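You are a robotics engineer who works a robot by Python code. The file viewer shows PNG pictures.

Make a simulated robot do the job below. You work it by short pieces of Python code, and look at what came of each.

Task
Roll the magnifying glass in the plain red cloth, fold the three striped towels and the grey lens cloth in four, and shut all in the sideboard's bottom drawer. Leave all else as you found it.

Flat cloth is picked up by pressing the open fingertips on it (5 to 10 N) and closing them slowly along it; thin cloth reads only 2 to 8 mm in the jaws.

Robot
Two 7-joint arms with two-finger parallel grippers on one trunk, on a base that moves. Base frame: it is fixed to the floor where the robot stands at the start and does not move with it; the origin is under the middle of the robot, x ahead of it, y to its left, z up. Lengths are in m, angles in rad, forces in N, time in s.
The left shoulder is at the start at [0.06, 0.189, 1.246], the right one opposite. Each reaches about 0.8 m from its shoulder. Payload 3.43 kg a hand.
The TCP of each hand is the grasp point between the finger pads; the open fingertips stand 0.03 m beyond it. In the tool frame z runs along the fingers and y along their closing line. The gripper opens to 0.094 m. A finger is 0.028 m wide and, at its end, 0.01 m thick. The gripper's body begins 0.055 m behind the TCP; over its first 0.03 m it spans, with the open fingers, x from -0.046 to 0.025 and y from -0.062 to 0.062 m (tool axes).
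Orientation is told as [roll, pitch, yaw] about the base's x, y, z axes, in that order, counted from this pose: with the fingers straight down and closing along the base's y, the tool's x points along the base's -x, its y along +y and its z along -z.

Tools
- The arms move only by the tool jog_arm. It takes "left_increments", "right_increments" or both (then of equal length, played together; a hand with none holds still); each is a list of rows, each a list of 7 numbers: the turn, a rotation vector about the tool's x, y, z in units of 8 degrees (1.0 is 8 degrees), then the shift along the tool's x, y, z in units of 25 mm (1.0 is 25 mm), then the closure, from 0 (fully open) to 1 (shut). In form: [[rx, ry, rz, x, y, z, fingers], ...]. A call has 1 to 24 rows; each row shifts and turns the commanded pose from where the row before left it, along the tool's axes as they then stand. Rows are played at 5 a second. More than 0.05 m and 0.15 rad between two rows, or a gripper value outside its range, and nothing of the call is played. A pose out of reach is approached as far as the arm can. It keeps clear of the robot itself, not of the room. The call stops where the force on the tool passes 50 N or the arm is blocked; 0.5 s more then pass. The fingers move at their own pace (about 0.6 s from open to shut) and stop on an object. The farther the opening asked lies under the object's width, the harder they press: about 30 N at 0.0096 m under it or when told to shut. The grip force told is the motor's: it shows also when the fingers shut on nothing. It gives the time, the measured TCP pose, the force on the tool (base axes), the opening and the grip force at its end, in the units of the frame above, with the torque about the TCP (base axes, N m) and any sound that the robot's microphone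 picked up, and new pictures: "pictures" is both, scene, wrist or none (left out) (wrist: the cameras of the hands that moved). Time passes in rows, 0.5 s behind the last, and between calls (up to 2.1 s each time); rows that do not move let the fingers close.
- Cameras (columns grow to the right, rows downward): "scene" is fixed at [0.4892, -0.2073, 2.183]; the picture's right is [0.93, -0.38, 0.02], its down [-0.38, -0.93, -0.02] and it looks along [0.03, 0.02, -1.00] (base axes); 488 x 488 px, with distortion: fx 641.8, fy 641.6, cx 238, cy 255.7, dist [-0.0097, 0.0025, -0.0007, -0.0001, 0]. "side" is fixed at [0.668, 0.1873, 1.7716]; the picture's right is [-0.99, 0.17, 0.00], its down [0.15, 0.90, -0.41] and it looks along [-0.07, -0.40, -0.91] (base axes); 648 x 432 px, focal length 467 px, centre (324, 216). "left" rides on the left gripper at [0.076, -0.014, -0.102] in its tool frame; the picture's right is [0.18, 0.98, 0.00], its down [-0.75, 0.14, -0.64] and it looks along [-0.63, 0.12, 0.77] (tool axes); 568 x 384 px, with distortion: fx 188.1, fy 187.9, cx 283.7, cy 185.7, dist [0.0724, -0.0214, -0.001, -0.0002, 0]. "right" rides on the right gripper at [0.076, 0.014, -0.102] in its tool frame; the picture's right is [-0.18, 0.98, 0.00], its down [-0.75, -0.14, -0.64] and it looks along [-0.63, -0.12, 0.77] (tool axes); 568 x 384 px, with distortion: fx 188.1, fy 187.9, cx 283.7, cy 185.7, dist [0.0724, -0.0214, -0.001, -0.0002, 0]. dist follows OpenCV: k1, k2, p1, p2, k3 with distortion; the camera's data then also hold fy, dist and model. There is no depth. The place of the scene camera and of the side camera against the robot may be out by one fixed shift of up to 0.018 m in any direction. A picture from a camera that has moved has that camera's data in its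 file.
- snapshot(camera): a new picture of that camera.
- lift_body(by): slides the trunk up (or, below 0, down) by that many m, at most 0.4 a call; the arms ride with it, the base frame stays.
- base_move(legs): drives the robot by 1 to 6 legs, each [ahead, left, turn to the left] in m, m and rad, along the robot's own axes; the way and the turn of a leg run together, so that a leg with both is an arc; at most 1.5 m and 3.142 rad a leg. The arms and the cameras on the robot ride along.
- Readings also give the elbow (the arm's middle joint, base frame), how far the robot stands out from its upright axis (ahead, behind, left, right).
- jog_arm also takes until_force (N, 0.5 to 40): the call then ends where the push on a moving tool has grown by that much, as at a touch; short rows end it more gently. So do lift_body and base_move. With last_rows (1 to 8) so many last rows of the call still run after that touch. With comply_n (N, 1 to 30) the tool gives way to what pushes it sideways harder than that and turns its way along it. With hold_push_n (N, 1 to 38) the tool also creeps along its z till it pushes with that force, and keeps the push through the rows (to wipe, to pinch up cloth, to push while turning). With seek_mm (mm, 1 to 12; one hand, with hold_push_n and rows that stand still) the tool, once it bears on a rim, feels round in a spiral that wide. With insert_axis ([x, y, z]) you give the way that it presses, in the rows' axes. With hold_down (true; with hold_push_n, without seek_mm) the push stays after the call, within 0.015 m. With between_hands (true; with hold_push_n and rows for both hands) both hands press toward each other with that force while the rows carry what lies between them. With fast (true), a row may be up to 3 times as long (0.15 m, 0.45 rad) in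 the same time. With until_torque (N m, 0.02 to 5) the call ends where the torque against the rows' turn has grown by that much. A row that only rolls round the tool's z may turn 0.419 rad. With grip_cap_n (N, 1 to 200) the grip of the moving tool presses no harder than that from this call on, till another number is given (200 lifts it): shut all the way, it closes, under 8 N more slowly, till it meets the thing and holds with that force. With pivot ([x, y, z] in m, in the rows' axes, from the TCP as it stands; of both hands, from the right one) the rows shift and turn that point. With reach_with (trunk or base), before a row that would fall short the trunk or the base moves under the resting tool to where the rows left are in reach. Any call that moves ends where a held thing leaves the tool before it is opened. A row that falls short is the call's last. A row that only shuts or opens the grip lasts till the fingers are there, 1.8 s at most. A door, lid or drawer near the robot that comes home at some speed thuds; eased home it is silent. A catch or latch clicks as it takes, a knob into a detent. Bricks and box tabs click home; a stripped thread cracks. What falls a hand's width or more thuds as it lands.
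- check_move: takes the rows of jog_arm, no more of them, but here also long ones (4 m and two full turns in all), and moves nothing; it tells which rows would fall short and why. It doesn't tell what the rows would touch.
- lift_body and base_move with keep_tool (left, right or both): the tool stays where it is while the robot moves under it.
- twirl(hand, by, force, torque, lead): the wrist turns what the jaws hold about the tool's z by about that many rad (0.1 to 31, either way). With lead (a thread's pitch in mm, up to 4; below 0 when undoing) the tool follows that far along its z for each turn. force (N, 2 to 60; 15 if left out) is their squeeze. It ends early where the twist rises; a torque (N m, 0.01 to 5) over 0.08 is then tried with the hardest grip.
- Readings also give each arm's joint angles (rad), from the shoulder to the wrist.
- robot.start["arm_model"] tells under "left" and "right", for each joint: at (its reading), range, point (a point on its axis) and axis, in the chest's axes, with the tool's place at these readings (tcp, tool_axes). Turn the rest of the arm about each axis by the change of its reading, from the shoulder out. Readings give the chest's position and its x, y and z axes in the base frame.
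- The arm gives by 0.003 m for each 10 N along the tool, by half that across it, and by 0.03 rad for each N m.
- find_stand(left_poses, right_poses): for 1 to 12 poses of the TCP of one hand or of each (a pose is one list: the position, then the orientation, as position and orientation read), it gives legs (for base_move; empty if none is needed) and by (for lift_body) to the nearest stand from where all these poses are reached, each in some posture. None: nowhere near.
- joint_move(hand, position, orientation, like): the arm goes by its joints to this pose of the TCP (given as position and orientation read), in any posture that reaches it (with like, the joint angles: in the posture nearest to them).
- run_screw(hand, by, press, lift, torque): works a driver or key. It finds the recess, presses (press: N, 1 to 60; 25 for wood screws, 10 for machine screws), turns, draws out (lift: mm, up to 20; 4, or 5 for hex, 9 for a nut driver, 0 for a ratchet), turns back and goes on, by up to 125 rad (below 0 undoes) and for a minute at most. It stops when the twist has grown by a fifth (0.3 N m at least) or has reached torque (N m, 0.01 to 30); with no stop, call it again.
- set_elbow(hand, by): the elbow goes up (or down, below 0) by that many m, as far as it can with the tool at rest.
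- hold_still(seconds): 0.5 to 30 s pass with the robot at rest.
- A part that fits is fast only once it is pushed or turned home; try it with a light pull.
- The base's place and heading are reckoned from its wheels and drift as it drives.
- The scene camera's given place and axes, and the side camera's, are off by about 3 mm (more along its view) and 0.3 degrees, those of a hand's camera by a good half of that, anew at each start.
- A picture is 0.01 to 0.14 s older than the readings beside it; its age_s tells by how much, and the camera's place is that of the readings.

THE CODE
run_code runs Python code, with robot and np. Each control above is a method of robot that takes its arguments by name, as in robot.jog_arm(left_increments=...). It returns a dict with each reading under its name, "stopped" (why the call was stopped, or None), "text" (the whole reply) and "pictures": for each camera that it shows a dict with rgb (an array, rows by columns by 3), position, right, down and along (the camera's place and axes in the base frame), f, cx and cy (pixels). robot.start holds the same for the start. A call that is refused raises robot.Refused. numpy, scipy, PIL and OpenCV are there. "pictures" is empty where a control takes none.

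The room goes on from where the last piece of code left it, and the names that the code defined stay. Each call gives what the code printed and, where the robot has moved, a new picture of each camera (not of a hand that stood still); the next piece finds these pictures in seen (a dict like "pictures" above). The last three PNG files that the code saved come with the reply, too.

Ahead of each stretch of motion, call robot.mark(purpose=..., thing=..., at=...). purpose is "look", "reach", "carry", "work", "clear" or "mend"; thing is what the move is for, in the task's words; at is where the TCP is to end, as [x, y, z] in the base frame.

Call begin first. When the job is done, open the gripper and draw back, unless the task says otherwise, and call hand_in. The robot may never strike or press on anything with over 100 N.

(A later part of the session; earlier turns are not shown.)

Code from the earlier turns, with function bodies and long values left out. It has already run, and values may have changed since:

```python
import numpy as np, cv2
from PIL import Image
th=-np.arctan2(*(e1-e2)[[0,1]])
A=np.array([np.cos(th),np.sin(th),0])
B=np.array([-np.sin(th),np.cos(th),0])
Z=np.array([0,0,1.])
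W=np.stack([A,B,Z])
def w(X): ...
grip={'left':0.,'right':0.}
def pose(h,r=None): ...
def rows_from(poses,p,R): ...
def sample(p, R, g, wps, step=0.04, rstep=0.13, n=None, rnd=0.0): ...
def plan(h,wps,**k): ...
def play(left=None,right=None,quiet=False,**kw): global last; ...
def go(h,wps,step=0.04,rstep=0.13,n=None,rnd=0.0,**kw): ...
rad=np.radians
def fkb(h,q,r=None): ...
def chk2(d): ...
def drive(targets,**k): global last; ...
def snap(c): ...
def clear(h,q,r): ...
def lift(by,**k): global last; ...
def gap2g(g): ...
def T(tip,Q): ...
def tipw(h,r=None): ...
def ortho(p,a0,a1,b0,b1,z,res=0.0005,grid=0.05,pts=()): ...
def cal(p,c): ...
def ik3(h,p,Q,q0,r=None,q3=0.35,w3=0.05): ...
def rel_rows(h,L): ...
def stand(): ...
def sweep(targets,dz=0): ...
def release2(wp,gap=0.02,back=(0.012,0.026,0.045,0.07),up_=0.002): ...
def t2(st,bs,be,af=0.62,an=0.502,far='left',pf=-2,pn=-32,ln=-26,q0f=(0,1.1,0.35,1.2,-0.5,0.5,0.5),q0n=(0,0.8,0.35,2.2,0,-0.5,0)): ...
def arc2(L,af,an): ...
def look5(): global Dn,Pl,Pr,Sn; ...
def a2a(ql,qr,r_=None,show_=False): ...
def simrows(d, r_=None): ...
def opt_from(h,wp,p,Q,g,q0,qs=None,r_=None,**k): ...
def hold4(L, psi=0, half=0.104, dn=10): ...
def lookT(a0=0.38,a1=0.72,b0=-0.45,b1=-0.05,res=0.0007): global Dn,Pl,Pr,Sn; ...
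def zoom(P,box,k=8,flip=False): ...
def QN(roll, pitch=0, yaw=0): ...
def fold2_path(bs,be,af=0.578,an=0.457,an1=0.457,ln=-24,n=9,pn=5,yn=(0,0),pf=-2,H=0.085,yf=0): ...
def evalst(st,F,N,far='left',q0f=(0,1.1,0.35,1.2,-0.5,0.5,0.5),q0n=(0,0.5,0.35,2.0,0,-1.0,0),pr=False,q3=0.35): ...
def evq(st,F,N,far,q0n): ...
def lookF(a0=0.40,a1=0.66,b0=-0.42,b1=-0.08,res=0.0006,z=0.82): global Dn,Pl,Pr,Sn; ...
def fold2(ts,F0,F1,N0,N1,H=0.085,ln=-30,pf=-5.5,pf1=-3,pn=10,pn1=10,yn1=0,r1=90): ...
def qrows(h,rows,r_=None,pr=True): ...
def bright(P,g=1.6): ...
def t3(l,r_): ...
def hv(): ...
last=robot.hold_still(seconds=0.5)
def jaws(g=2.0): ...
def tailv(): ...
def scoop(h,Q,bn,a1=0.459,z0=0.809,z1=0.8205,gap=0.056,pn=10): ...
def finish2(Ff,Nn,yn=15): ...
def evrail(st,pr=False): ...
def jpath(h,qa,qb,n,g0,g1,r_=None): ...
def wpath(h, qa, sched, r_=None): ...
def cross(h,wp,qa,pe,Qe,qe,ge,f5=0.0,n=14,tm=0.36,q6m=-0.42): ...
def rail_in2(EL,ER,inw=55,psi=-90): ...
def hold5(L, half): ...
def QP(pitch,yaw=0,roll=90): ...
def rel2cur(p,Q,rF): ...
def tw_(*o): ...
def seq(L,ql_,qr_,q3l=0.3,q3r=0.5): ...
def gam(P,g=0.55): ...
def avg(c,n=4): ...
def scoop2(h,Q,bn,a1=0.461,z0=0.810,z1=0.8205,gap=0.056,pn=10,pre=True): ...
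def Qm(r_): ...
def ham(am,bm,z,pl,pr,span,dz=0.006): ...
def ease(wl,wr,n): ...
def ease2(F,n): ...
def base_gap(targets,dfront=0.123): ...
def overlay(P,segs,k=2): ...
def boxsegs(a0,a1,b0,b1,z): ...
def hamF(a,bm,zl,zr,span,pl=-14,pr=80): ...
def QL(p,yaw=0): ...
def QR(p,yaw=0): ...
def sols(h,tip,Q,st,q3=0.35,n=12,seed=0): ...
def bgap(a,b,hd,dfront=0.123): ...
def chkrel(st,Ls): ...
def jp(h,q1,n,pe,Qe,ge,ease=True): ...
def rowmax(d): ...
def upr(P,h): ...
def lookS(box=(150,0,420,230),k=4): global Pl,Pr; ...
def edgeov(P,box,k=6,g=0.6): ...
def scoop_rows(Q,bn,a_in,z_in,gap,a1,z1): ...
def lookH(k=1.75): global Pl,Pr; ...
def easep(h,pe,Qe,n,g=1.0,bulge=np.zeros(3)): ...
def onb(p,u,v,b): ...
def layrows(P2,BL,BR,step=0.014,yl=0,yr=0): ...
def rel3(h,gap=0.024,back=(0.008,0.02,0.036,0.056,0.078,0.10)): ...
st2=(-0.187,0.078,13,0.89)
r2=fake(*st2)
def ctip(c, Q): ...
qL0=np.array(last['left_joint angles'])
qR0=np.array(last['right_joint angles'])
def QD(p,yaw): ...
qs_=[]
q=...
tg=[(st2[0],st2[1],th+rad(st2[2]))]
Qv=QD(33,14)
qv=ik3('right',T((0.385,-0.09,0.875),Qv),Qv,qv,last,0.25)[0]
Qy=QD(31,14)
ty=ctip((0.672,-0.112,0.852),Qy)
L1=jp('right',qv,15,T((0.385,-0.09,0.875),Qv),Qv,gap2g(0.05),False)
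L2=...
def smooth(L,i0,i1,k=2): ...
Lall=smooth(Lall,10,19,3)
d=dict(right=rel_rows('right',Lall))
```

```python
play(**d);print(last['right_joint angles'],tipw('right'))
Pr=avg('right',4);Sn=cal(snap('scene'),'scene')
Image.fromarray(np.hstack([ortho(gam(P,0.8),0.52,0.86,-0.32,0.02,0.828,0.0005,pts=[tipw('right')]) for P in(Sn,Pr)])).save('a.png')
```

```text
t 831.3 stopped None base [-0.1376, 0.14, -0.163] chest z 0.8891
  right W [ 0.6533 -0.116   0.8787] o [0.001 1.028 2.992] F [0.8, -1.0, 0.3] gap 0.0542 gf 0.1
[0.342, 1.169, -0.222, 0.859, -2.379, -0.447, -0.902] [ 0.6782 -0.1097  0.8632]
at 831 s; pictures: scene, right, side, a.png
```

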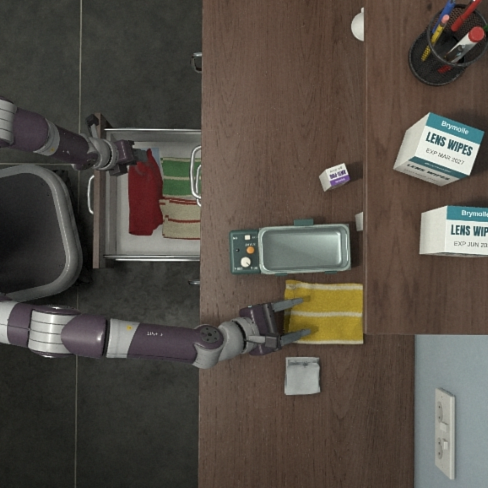

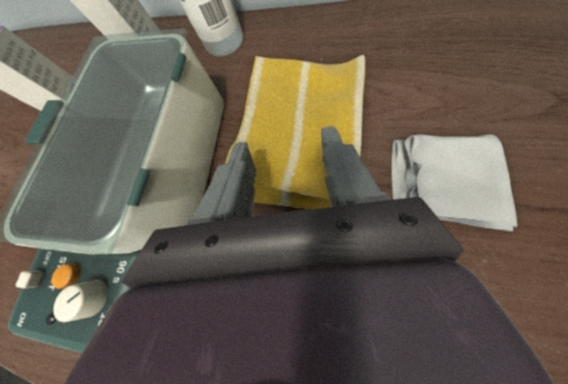

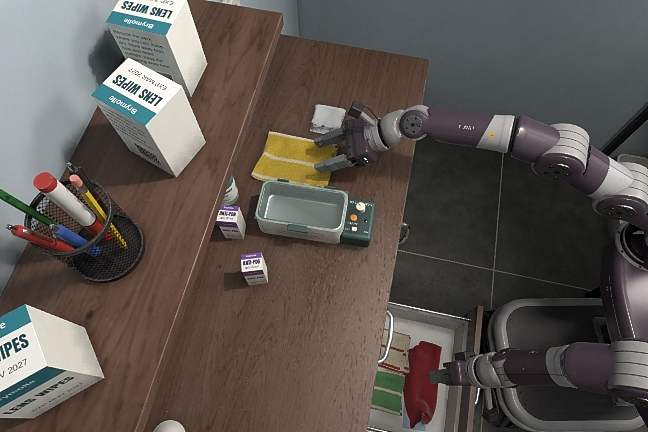

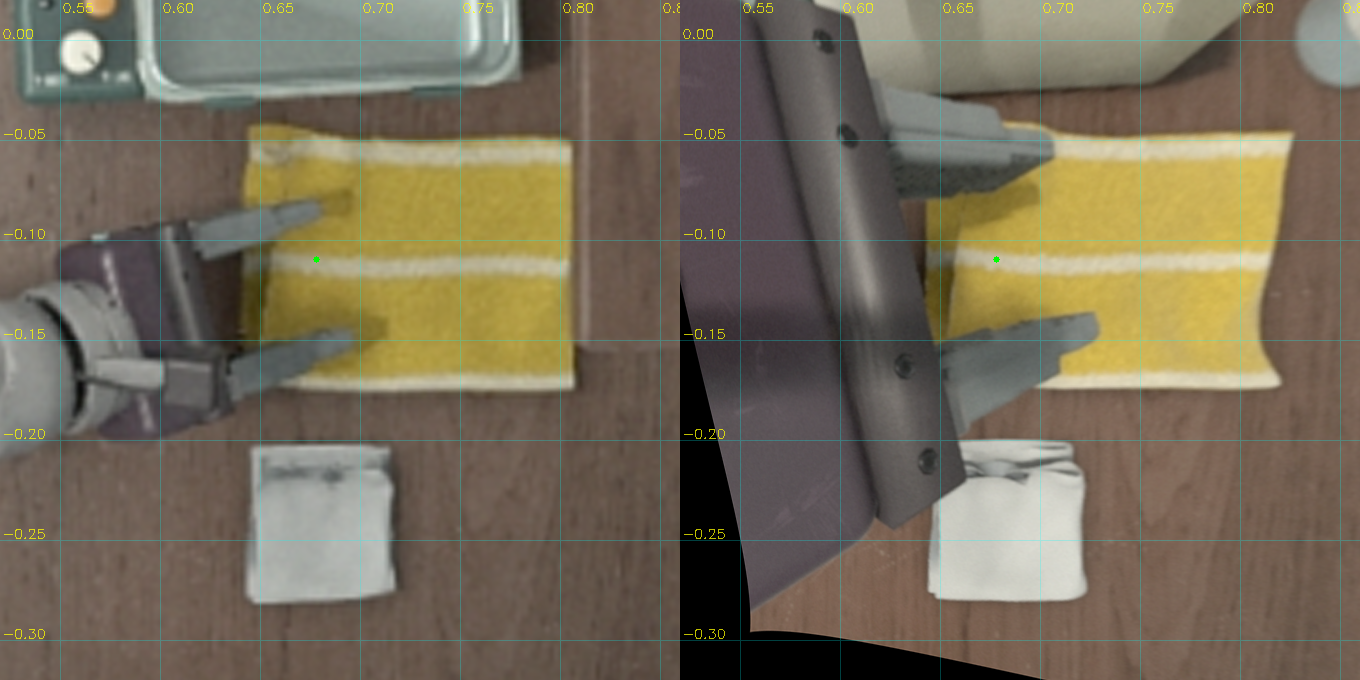

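```python
Qy=QD(29.5,11);gy=gap2g(0.056);cy=np.array([0.686,-0.112,0.836])
wp1=(T(ctip(cy,Qy),Qy),Qy,gy);wp2=(T(ctip(cy-[0,0,0.018],Qy),Qy),Qy,gy)
dd=dict(right=plan('right',[wp1,wp2],step=0.01));simrows(dd)
if chk2(dd):
    go('right',[wp1],step=0.012)
    go('right',[wp2],step=0.002,until_force=3)
def cw(h='right'):
    p,Q=pose(h);return w(p+0.03*Q[:,2]-0.014*Q[:,0])
print(cw(),last['right_joint angles'],last['right_wrist_torque'])
```

```text
arm gaps [0.221 0.221 0.221 0.221] 
hand gaps [0.288 0.284 0.283 0.283] 
 {'rsb': 0.019, 'rcleaner': 0.036, 'rpanel': 0.037} [-0.32  0.66  0.57  1.63 -2.4   0.21  1.14] [ 0.33  1.26 -0.21  0.79 -2.36 -0.36 -0.89]
4 every row is in reach
t 832.7 stopped None base [-0.1376, 0.14, -0.163] chest z 0.8891
  right W [ 0.6669 -0.1164  0.8641] o [0.002 1.056 2.934] F [0.8, -0.8, 0.3] gap 0.0542 gf 0.1
t 835.5 stopped stopped in row 10 (right hand): the force on the tool changed by as much as was asked; the commanded pose now lies on the row's line, as far along as the tool got base [-0.1376, 0.14, -0.163] chest z 0.8891
  right W [ 0.6679 -0.115   0.8485] o [0.002 1.058 2.934] F [0.5, -0.9, 1.9] gap 0.0542 gf 0.1
[ 0.6868 -0.1114  0.8216] [0.323, 1.244, -0.201, 0.801, -2.367, -0.351, -0.885] [0.07, 0.08, 0.1]
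at 835 s; pictures: scene, right, side
```

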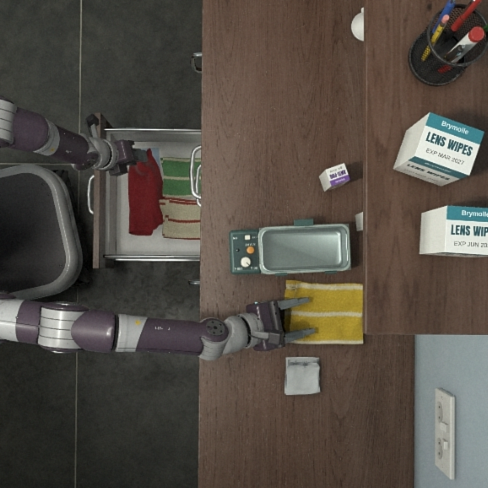

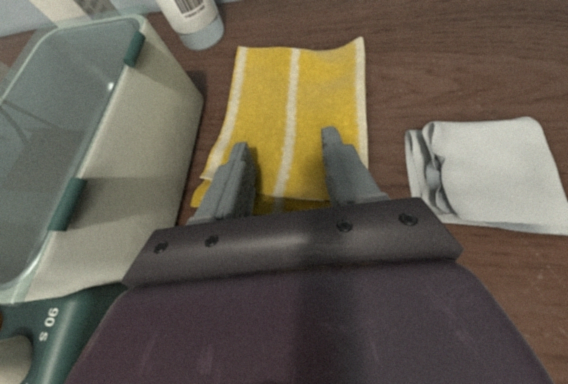

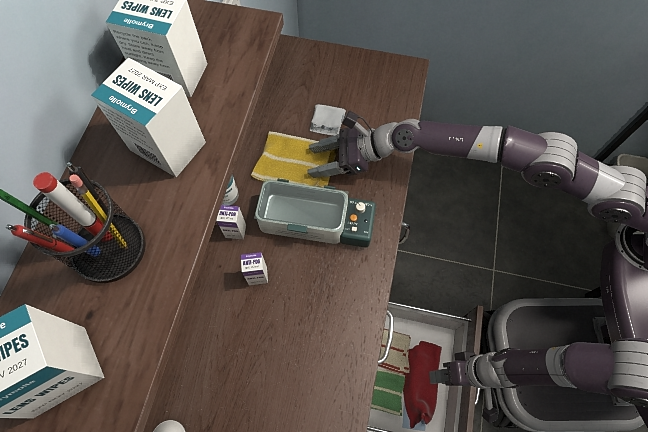

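```python
robot.mark(purpose='carry',thing='folded yellow towel',at=[float(x) for x in T(ctip((0.476,-0.11,0.8216),Qy),Qy)])
def dragrows(ds,db=0,n=6):
    p,Q=pose('right');L=[(p-A*ds*t+B*db*t,Q,grip['right']) for t in np.linspace(0,1,n+1)[1:]];return rows_from(L,p,Q),[float(x) for x in Q.T@(-Z)]
rows,ax=dragrows(0.07,0,6)
try:
    play(right=rows,hold_push_n=4,insert_axis=ax)
except robot.Refused as e: print('refused',e)
print(cw(),last['right_joint angles']);print(last['text'][:300])
Pr=avg('right',3);Sn=cal(snap('scene'),'scene')
Image.fromarray(np.hstack([ortho(gam(P,0.8),0.48,0.86,-0.32,0.02,0.828,0.0005,pts=[tipw('right')]) for P in(Sn,Pr)])).save('a.png')
```

```text
t 837.4 stopped None base [-0.1376, 0.14, -0.163] chest z 0.8892
  right W [ 0.5965 -0.1155  0.8477] o [0.    1.068 2.935] F [1.9, -2.1, 4.4] gap 0.0569 gf 0.1
[ 0.6157 -0.1118  0.821 ] [0.339, 0.744, 0.232, 1.173, -1.358, -0.269, -1.939]
time: 837.4
left_position: [0.3633, 0.1313, 0.598]
left_orientation: [0.452, 0.0, -1.724]
left_force: [-0.4, 1.3, 1.0]
left_wrist_torque: [-0.14, 0.02, 0.0]
left_finger_gap: 0.0238
left_gripper_force: 0.0
left_joint angles: [-0.318, 0.663, 0.572, 1.63, -2.395, 0.211, 1.136]
left_elbow: [0.1789, 0.19
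at 837 s; pictures: scene, right, side, a.png
```

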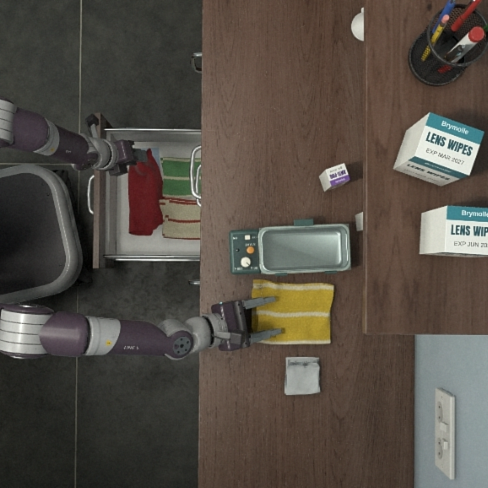

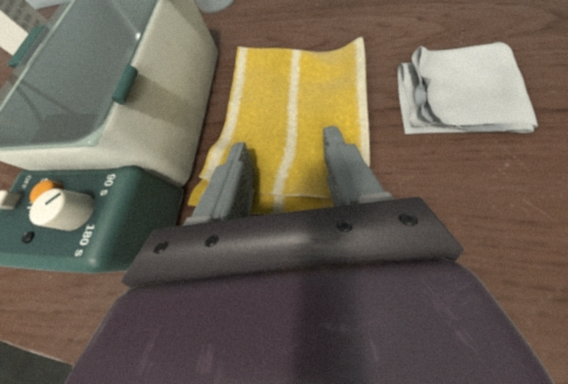

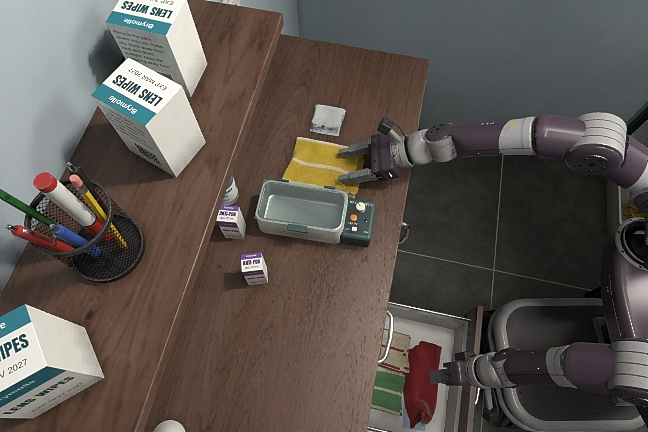

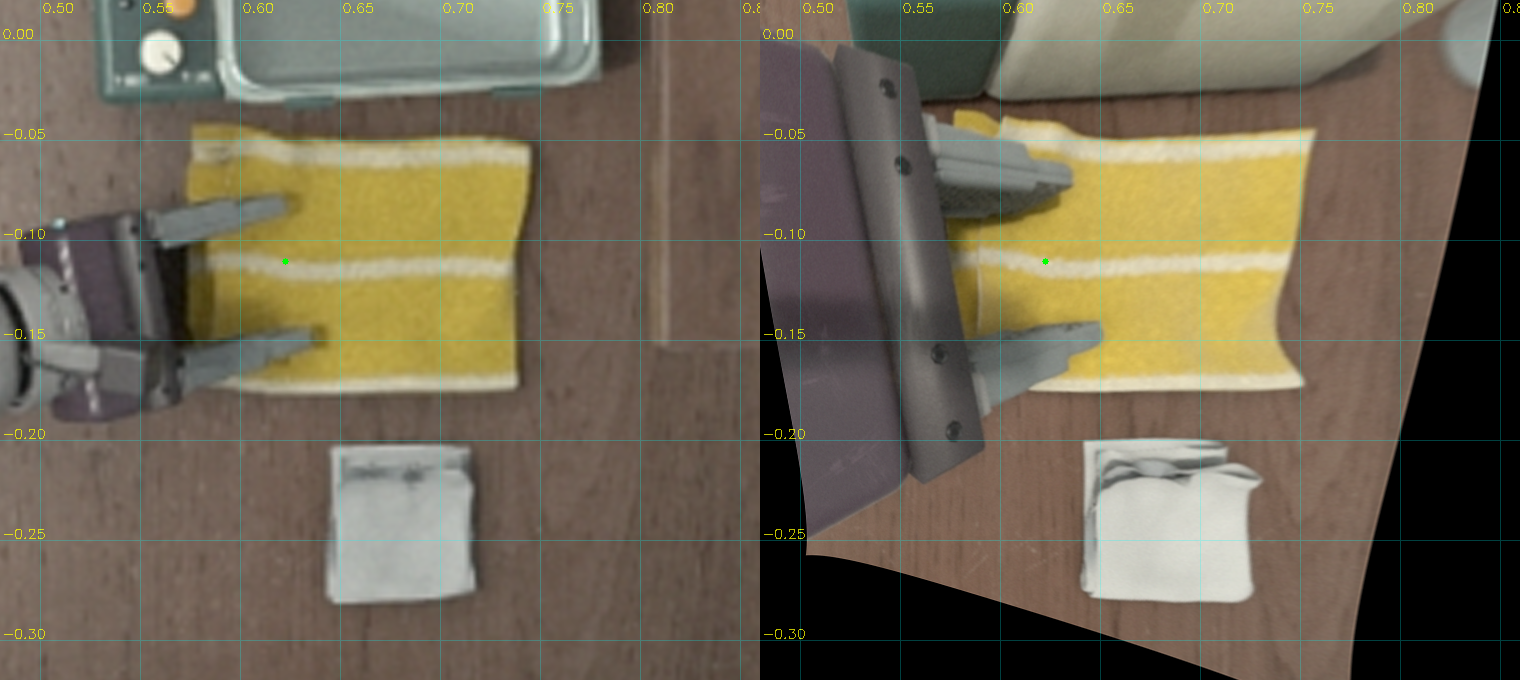

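```python
rows,ax=dragrows(0.142,0.0,11)
play(right=rows,hold_push_n=3.5,insert_axis=ax)
print(cw(),last['right_joint angles'])
Pr=avg('right',3);Sn=cal(snap('scene'),'scene')
Image.fromarray(np.hstack([ortho(gam(P,0.8),0.38,0.76,-0.32,0.02,z,0.0005,pts=[tipw('right')]) for P,z in((Sn,0.826),(Pr,0.822))])).save('a.png')
```

```text
t 840.2 stopped None base [-0.1376, 0.14, -0.163] chest z 0.8892
  right W [ 0.4542 -0.1148  0.8478] o [-0.007  1.061  2.932] F [1.3, -1.6, 4.1] gap 0.0564 gf 0.0
[ 0.4732 -0.111   0.8209] [0.38, 0.044, 0.846, 1.492, -0.845, -0.405, -2.508]
at 840 s; pictures: scene, right, side, a.png
```

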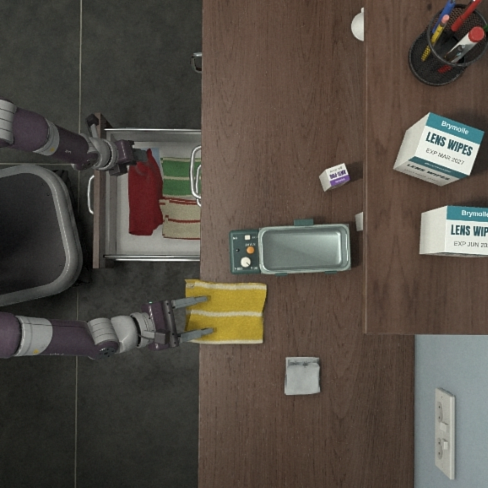

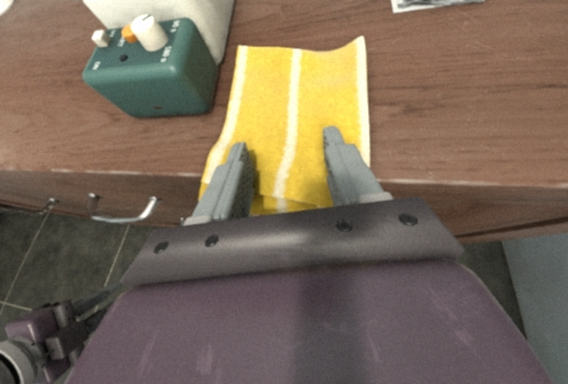

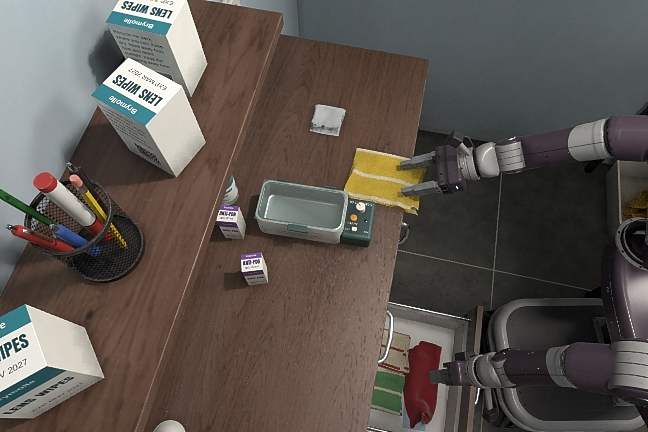

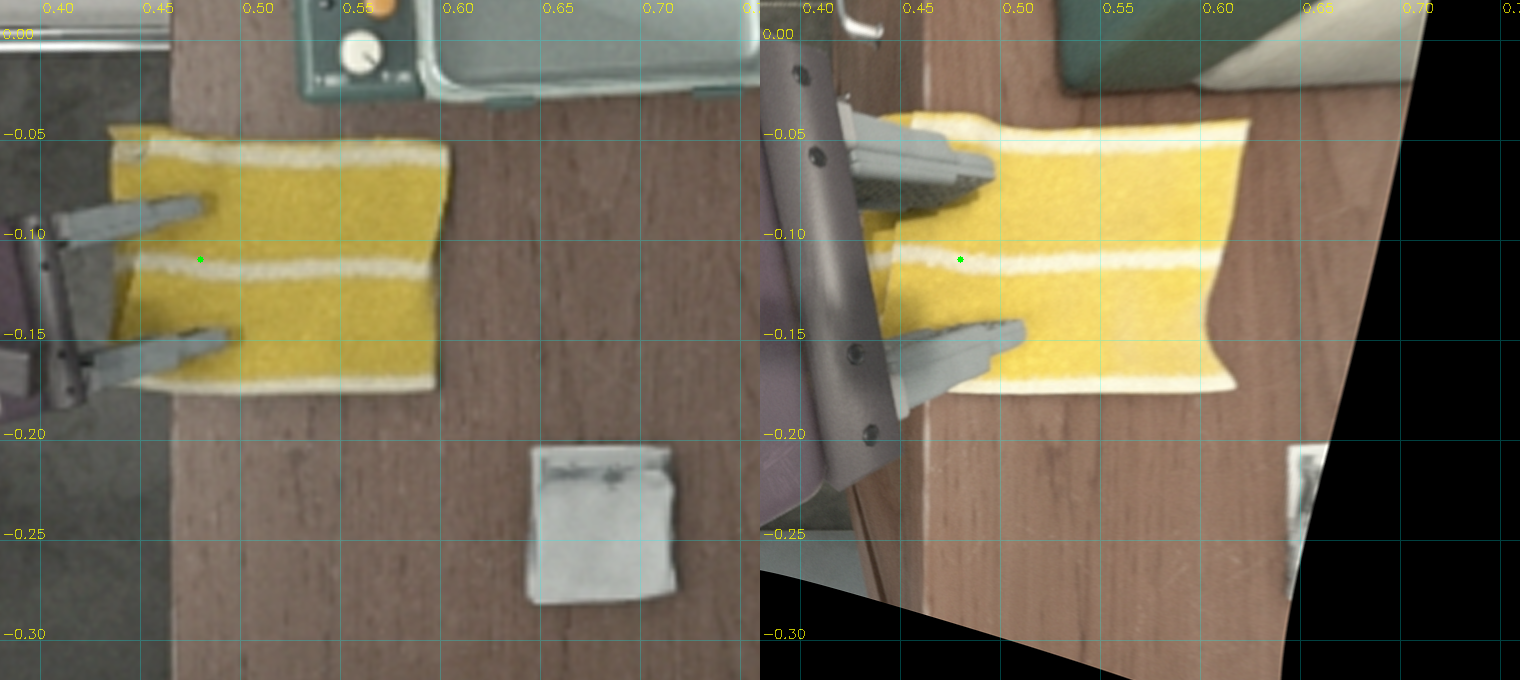

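```python
Qc=QD(28.5,0);gc=gap2g(0.028);cc=np.array([0.672,-0.248,0.831])
robot.mark(purpose='reach',thing='folded grey lens cloth',at=[float(x) for x in T(ctip(cc-[0,0,0.012],Qc),Qc)])
c0=cw();Qm=QD(29,6)
wps=[(T(ctip(c0+[0.002,-0.002,0.03],Qy),Qy),Qy,gy),(T(ctip((0.55,-0.19,0.865),Qm),Qm),Qm,(gy+gc)/2),(T(ctip((0.655,-0.245,0.85),Qc),Qc),Qc,gc),(T(ctip(cc,Qc),Qc),Qc,gc)]
d=dict(right=plan('right',wps,step=0.028,rnd=0.02));simrows(d);print(rowmax(d))
if chk2(dict(right=plan('right',wps+[(T(ctip(cc-[0,0,0.016],Qc),Qc),Qc,gc)],step=0.028,rnd=0.02))):
    play(**d);print(cw(),last['right_joint angles'])
Pr=avg('right',3);Sn=cal(snap('scene'),'scene')
Image.fromarray(np.hstack([ortho(gam(P,0.8),0.58,0.76,-0.32,-0.16,0.821,0.00025,pts=[cw()]) for P in(Sn,Pr)])).save('a.png')
```

```text
arm gaps [0.211 0.213 0.216 0.219 0.221 0.221 0.221 0.221 0.221 0.221] 
hand gaps [0.314 0.329 0.329 0.329 0.329 0.329 0.327 0.323 0.317 0.309] 
 {'rsb': 0.031} [-0.32  0.66  0.57  1.63 -2.4   0.21  1.13] [ 0.5   1.23 -0.17  0.76 -2.39 -0.35 -0.86]
{'right': (np.float64(0.025), np.float64(0.028))}
11 every row is in reach
t 842.9 stopped None base [-0.1376, 0.14, -0.163] chest z 0.8892
  right W [ 0.6529 -0.2493  0.8581] o [-0.002  1.068  2.745] F [1.3, -0.9, 0.5] gap 0.0283 gf 0.0
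[ 0.6725 -0.2492  0.8314] [0.503, 1.234, -0.202, 0.796, -2.381, -0.351, -0.862]
at 843 s; pictures: scene, right, side, a.png
```

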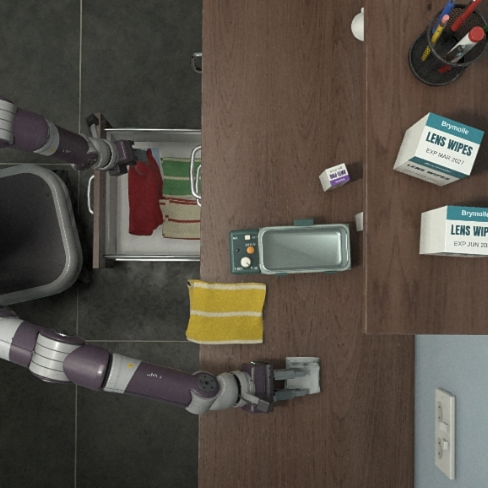

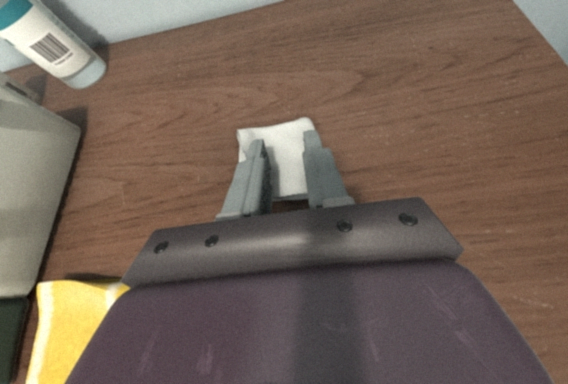

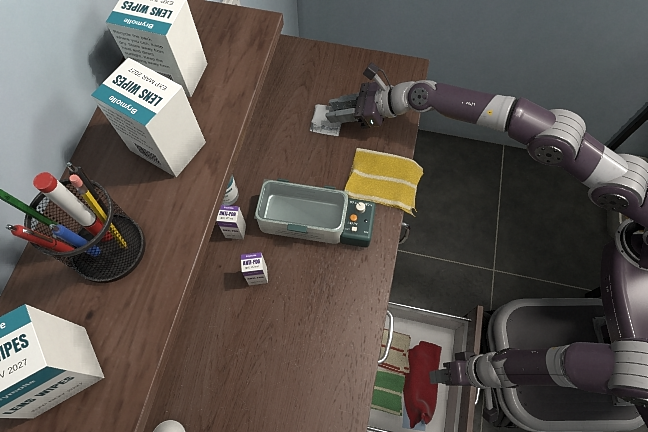

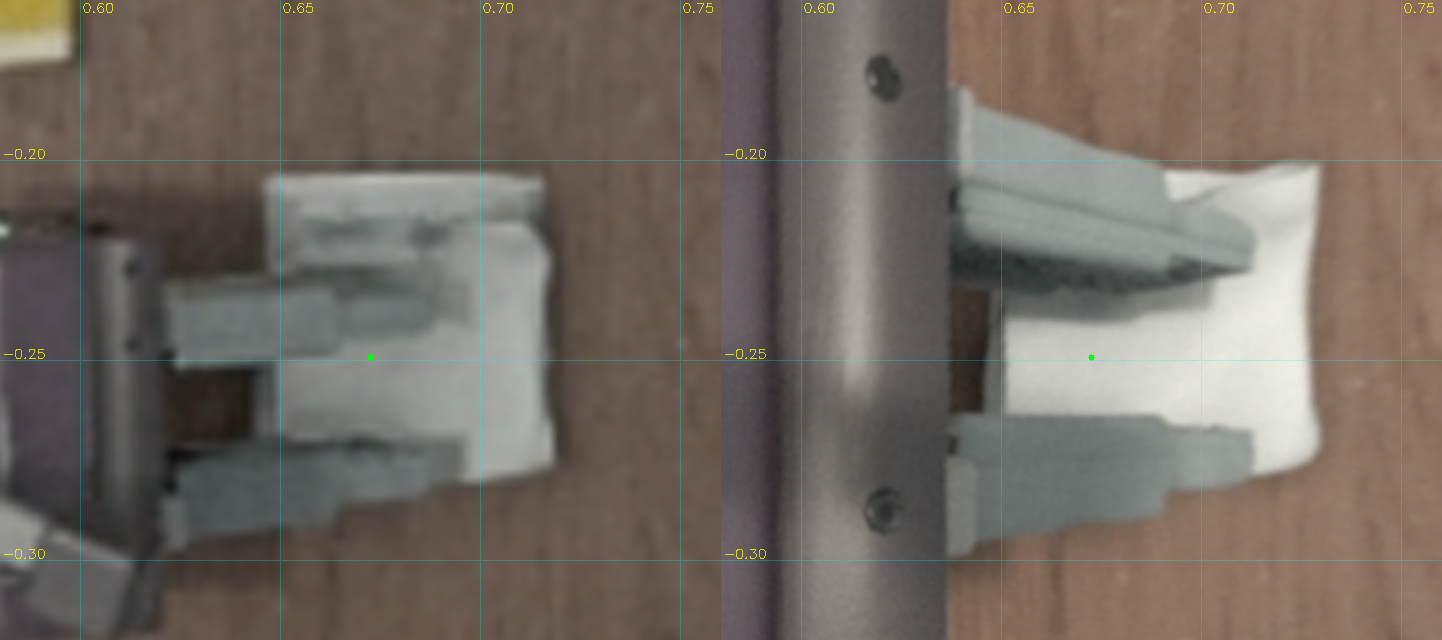

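```python
go('right',[(T(ctip((0.6725,-0.247,0.815),Qc),Qc),Qc,gc)],step=0.002,until_force=2.5);print(cw())
if last['stopped']:
    robot.mark(purpose='carry',thing='folded grey lens cloth',at=[float(x) for x in T(ctip((0.474,-0.262,0.819),Qc),Qc)])
    rows,ax=dragrows(0.06,-0.004,5);play(right=rows,hold_push_n=3,insert_axis=ax);print(cw())
Pr=avg('right',3);Sn=cal(snap('scene'),'scene')
Image.fromarray(np.hstack([ortho(gam(P,0.8),0.54,0.72,-0.32,-0.16,0.821,0.00025,pts=[cw()]) for P in(Sn,Pr)])).save('a.png')
```

```text
t 845.2 stopped stopped in row 9 (right hand): the force on the tool changed by as much as was asked; the commanded pose now lies on the row's line, as far along as the tool got base [-0.1376, 0.14, -0.163] chest z 0.8891
  right W [ 0.6536 -0.2467  0.8465] o [0.007 1.073 2.747] F [1.6, -1.3, 2.0] gap 0.0283 gf 0.1
[ 0.6733 -0.2468  0.8199]
t 846.7 stopped None base [-0.1376, 0.14, -0.163] chest z 0.8892
  right W [ 0.5935 -0.2516  0.846 ] o [0.007 1.077 2.745] F [1.9, -1.5, 3.6] gap 0.0283 gf 0.0
[ 0.6132 -0.2517  0.8195]
at 847 s; pictures: scene, right, side, a.png
```

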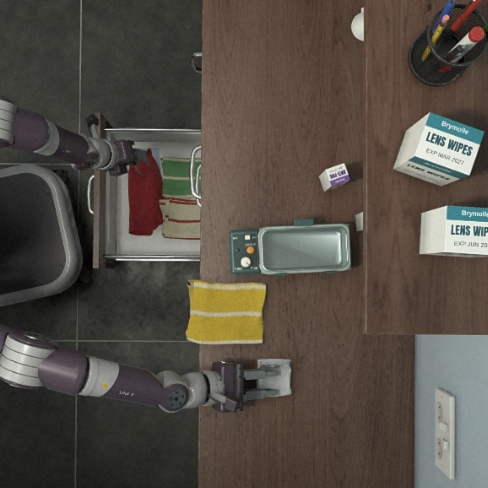

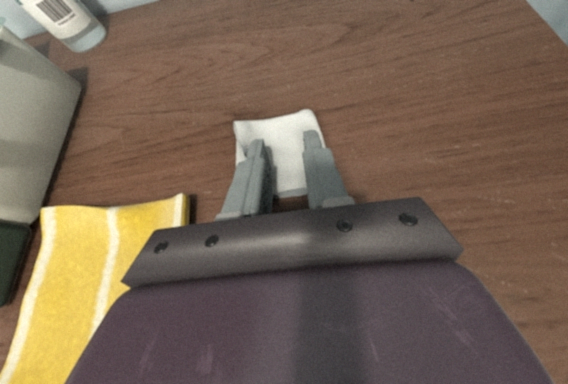

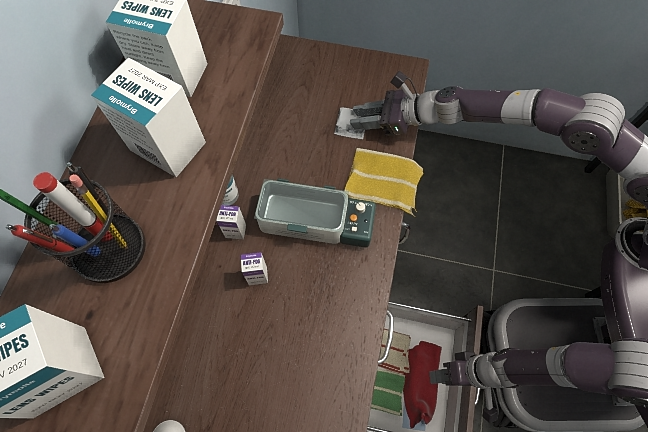

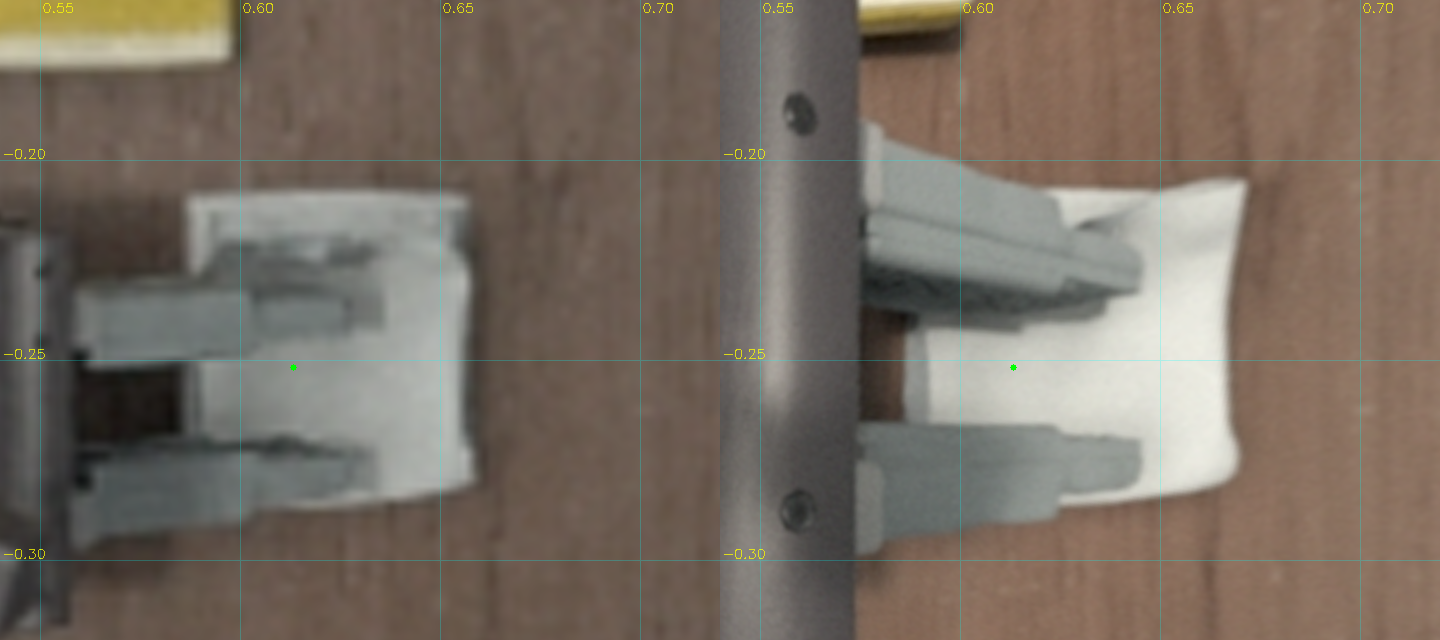

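```python
rows,ax=dragrows(0.1435,-0.016,11);play(right=rows,hold_push_n=3,insert_axis=ax);print(cw(),last['right_joint angles'])
Pr=avg('right',3);Sn=cal(avg('scene',3),'scene')
Image.fromarray(np.hstack([ortho(gam(P,0.8),0.40,0.58,-0.33,-0.15,0.82,0.00025,pts=[cw()]) for P in(Sn,Pr)])).save('a.png')
```

```text
t 849.3 stopped None base [-0.1376, 0.14, -0.163] chest z 0.8893
  right W [ 0.449  -0.2666  0.8462] o [0.005 1.077 2.745] F [1.8, -1.6, 3.3] gap 0.0283 gf 0.1
[ 0.4688 -0.2667  0.8197] [0.684, 0.138, 0.819, 1.393, -1.042, -0.456, -2.374]
at 849 s; pictures: scene, right, side, a.png
```

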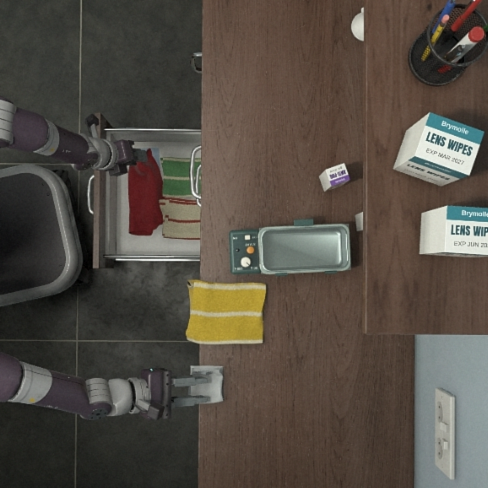

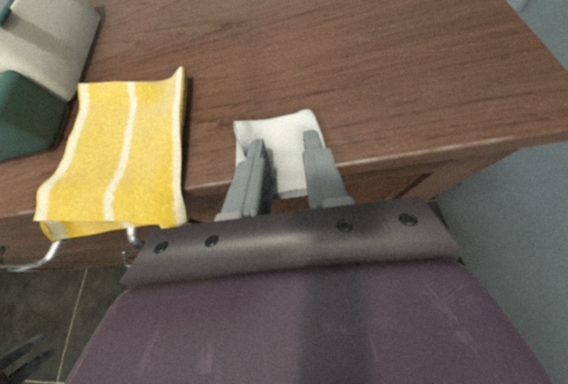

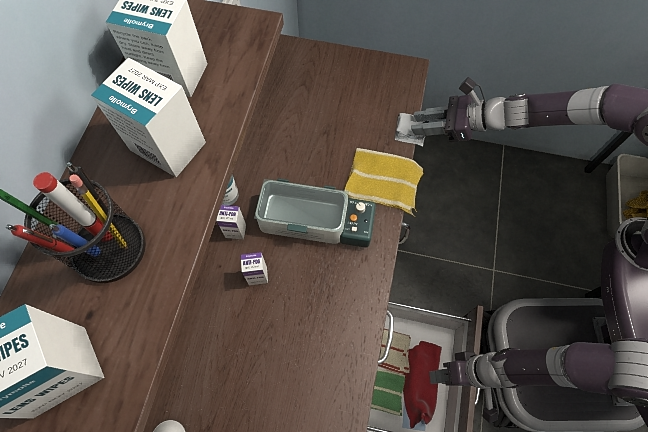

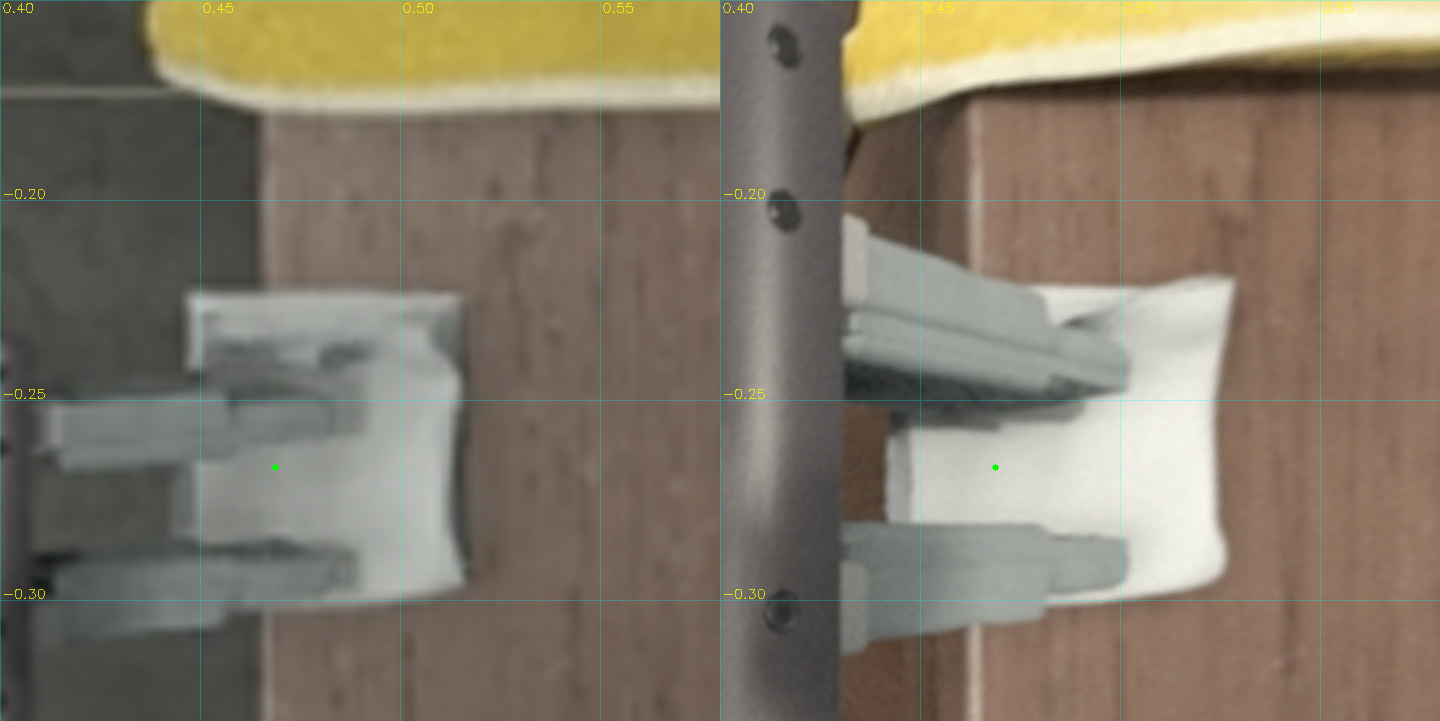

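```python
bl,br=-0.116,-0.266;QLs=QL(3,-7);QRs=QR(-6)
robot.mark(purpose='reach',thing='folded yellow towel and grey lens cloth',at=[float(x) for x in T((0.46,bl,0.822),QLs)])
t0=tipw('right');Q0_=pose('right')[1];gr_=gap2g(0.044)
wr=[(T(t0+[-0.003,0,0.022],Q0_),Q0_,gc),(T((0.43,br,0.862),QN(160,22)),QN(160,22),gc),(T((0.398,br,0.835),QN(115,8)),QN(115,8),gr_),(T((0.412,br,0.8125),QRs),QRs,gr_)]
ql=ik3('left',T((0.41,bl,0.815),QLs),QLs,np.array([-1.02,0.86,0.3,1.24,-2.25,0.88,1.02]),last,0.3)[0];print(ql.round(2))
Ll=jp('left',ql,22,T((0.41,bl,0.815),QLs),QLs,gap2g(0.062),True)
for p_,Q_,g in Ll[1::3]:print(w(p_+0.03*Q_[:,2]).round(3))
d=dict(left=rel_rows('left',Ll),right=plan('right',wr,step=0.015,rstep=0.12,rnd=0.012,n=22));print(rowmax(d));simrows(d);chk2(d)
```

```text
[-1.04  0.86  0.5   0.99 -2.25  0.94  0.99]
[0.319 0.249 0.58 ]
[0.359 0.211 0.601]
[0.398 0.158 0.633]
[0.426 0.092 0.673]
[0.438 0.022 0.718]
[ 0.434 -0.042  0.761]
[ 0.42  -0.092  0.797]
{'left': (np.float64(0.065), np.float64(0.027)), 'right': (np.float64(0.086), np.float64(0.011))}
arm gaps [0.214 0.211 0.206 0.201 0.196 0.189 0.182 0.175 0.167 0.159 0.15  0.14
 0.13  0.12  0.109 0.099 0.09  0.081 0.072 0.065 0.058 0.055] 
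hand gaps [0.326 0.322 0.317 0.311 0.304 0.297 0.288 0.28  0.27  0.26  0.248 0.229
 0.21  0.192 0.171 0.151 0.132 0.116 0.102 0.089 0.079 0.068] 
 {} [-1.04  0.86  0.51  0.98 -2.25  0.94  0.99] [ 0.81  0.3   1.06  1.52 -0.58 -1.46 -1.43]
22 every row is in reach
at 849 s; pictures: scene, side
```

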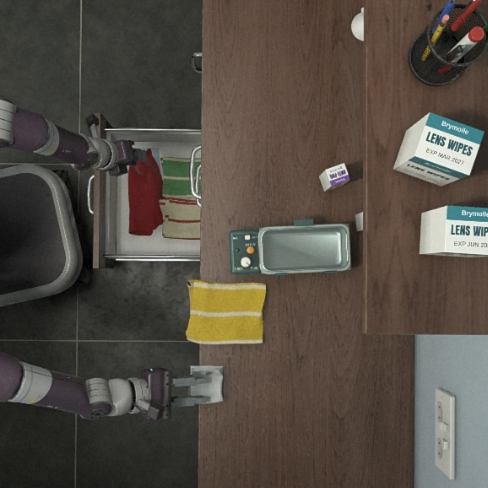

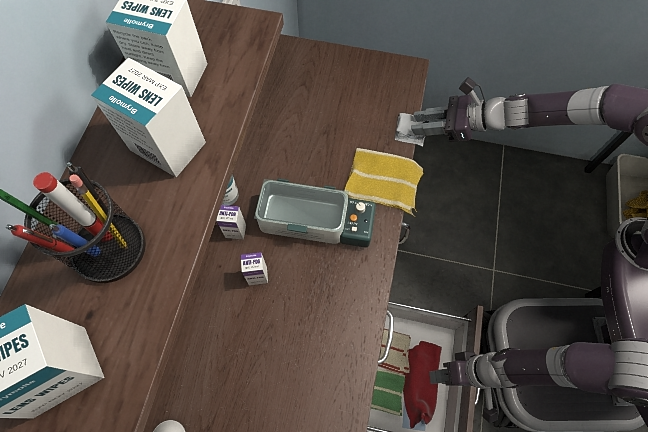

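```python
QLs=QL(7,-8)
ql=ik3('left',T((0.41,bl,0.815),QLs),QLs,ql,last,0.3)[0];print(ql.round(2))
Ll=jp('left',ql,22,T((0.41,bl,0.815),QLs),QLs,gap2g(0.062),True)
uu=np.array([0.6*t+0.4*(1-np.cos(np.pi*t))/2 for t in np.linspace(0,1,23)[1:]])
Ll=[(p_-A*0.062*4*u*(1-u),Q_,g) for (p_,Q_,g),u in zip(Ll,uu)]
for p_,Q_,g in Ll[1::3]:print(w(p_+0.03*Q_[:,2]).round(3))
d=dict(left=rel_rows('left',Ll),right=plan('right',wr,step=0.015,rstep=0.12,rnd=0.012,n=22));print(rowmax(d));simrows(d);print(qrows('left',d['left'],pr=False)[:,5].round(2))
if chk2(d):
    play(**d);print(last['left_joint angles'],last['right_joint angles'])
    Pl=avg('left',3);Pr=avg('right',5);print(tipw('left'),tipw('right'))
    Image.fromarray(np.hstack([edgeov(Pl,(215,10,365,220),5),edgeov(Pr,(215,10,365,220),5)])).save('a.png')
```

```text
[-1.03  0.9   0.3   1.17 -2.24  0.88  1.01]
[0.304 0.248 0.581]
[0.319 0.211 0.603]
[0.338 0.158 0.634]
[0.359 0.093 0.675]
[0.378 0.023 0.719]
[ 0.394 -0.041  0.761]
[ 0.405 -0.091  0.797]
{'left': (np.float64(0.061), np.float64(0.027)), 'right': (np.float64(0.086), np.float64(0.011))}
arm gaps [0.214 0.211 0.207 0.2   0.192 0.184 0.175 0.166 0.155 0.145 0.134 0.123
 0.113 0.104 0.095 0.087 0.08  0.074 0.069 0.065 0.061 0.057] 
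hand gaps [0.322 0.312 0.302 0.29  0.278 0.265 0.251 0.238 0.224 0.211 0.198 0.186
 0.176 0.167 0.159 0.151 0.132 0.116 0.101 0.09  0.082 0.069] 
 {} [-1.03  0.87  0.38  1.11 -2.23  0.87  0.99] [ 0.81  0.3   1.06  1.52 -0.58 -1.46 -1.43]
[0.21 0.24 0.27 0.31 0.35 0.4  0.45 0.49 0.54 0.58 0.62 0.66 0.7  0.73
 0.76 0.79 0.81 0.83 0.84 0.85 0.86 0.87 0.87]
22 every row is in reach
t 855.1 stopped None base [-0.1376, 0.14, -0.163] chest z 0.8892
  left W [ 0.381  -0.1106  0.8183] o [ 1.45  -0.019 -2.103] F [0.7, 1.5, 2.8] gap 0.0626 gf 0.1
  right W [ 0.3828 -0.2663  0.808 ] o [-1.672 -0.002  1.173] F [3.1, -1.8, 0.2] gap 0.0442 gf 0.1
[-1.026, 0.822, 0.463, 1.066, -2.227, 0.873, 0.988] [0.81, 0.283, 1.077, 1.522, -0.578, -1.456, -1.429]
[ 0.4105 -0.1146  0.8147] [ 0.4127 -0.2663  0.811 ]
at 855 s; pictures: scene, right, left, side, a.png
```

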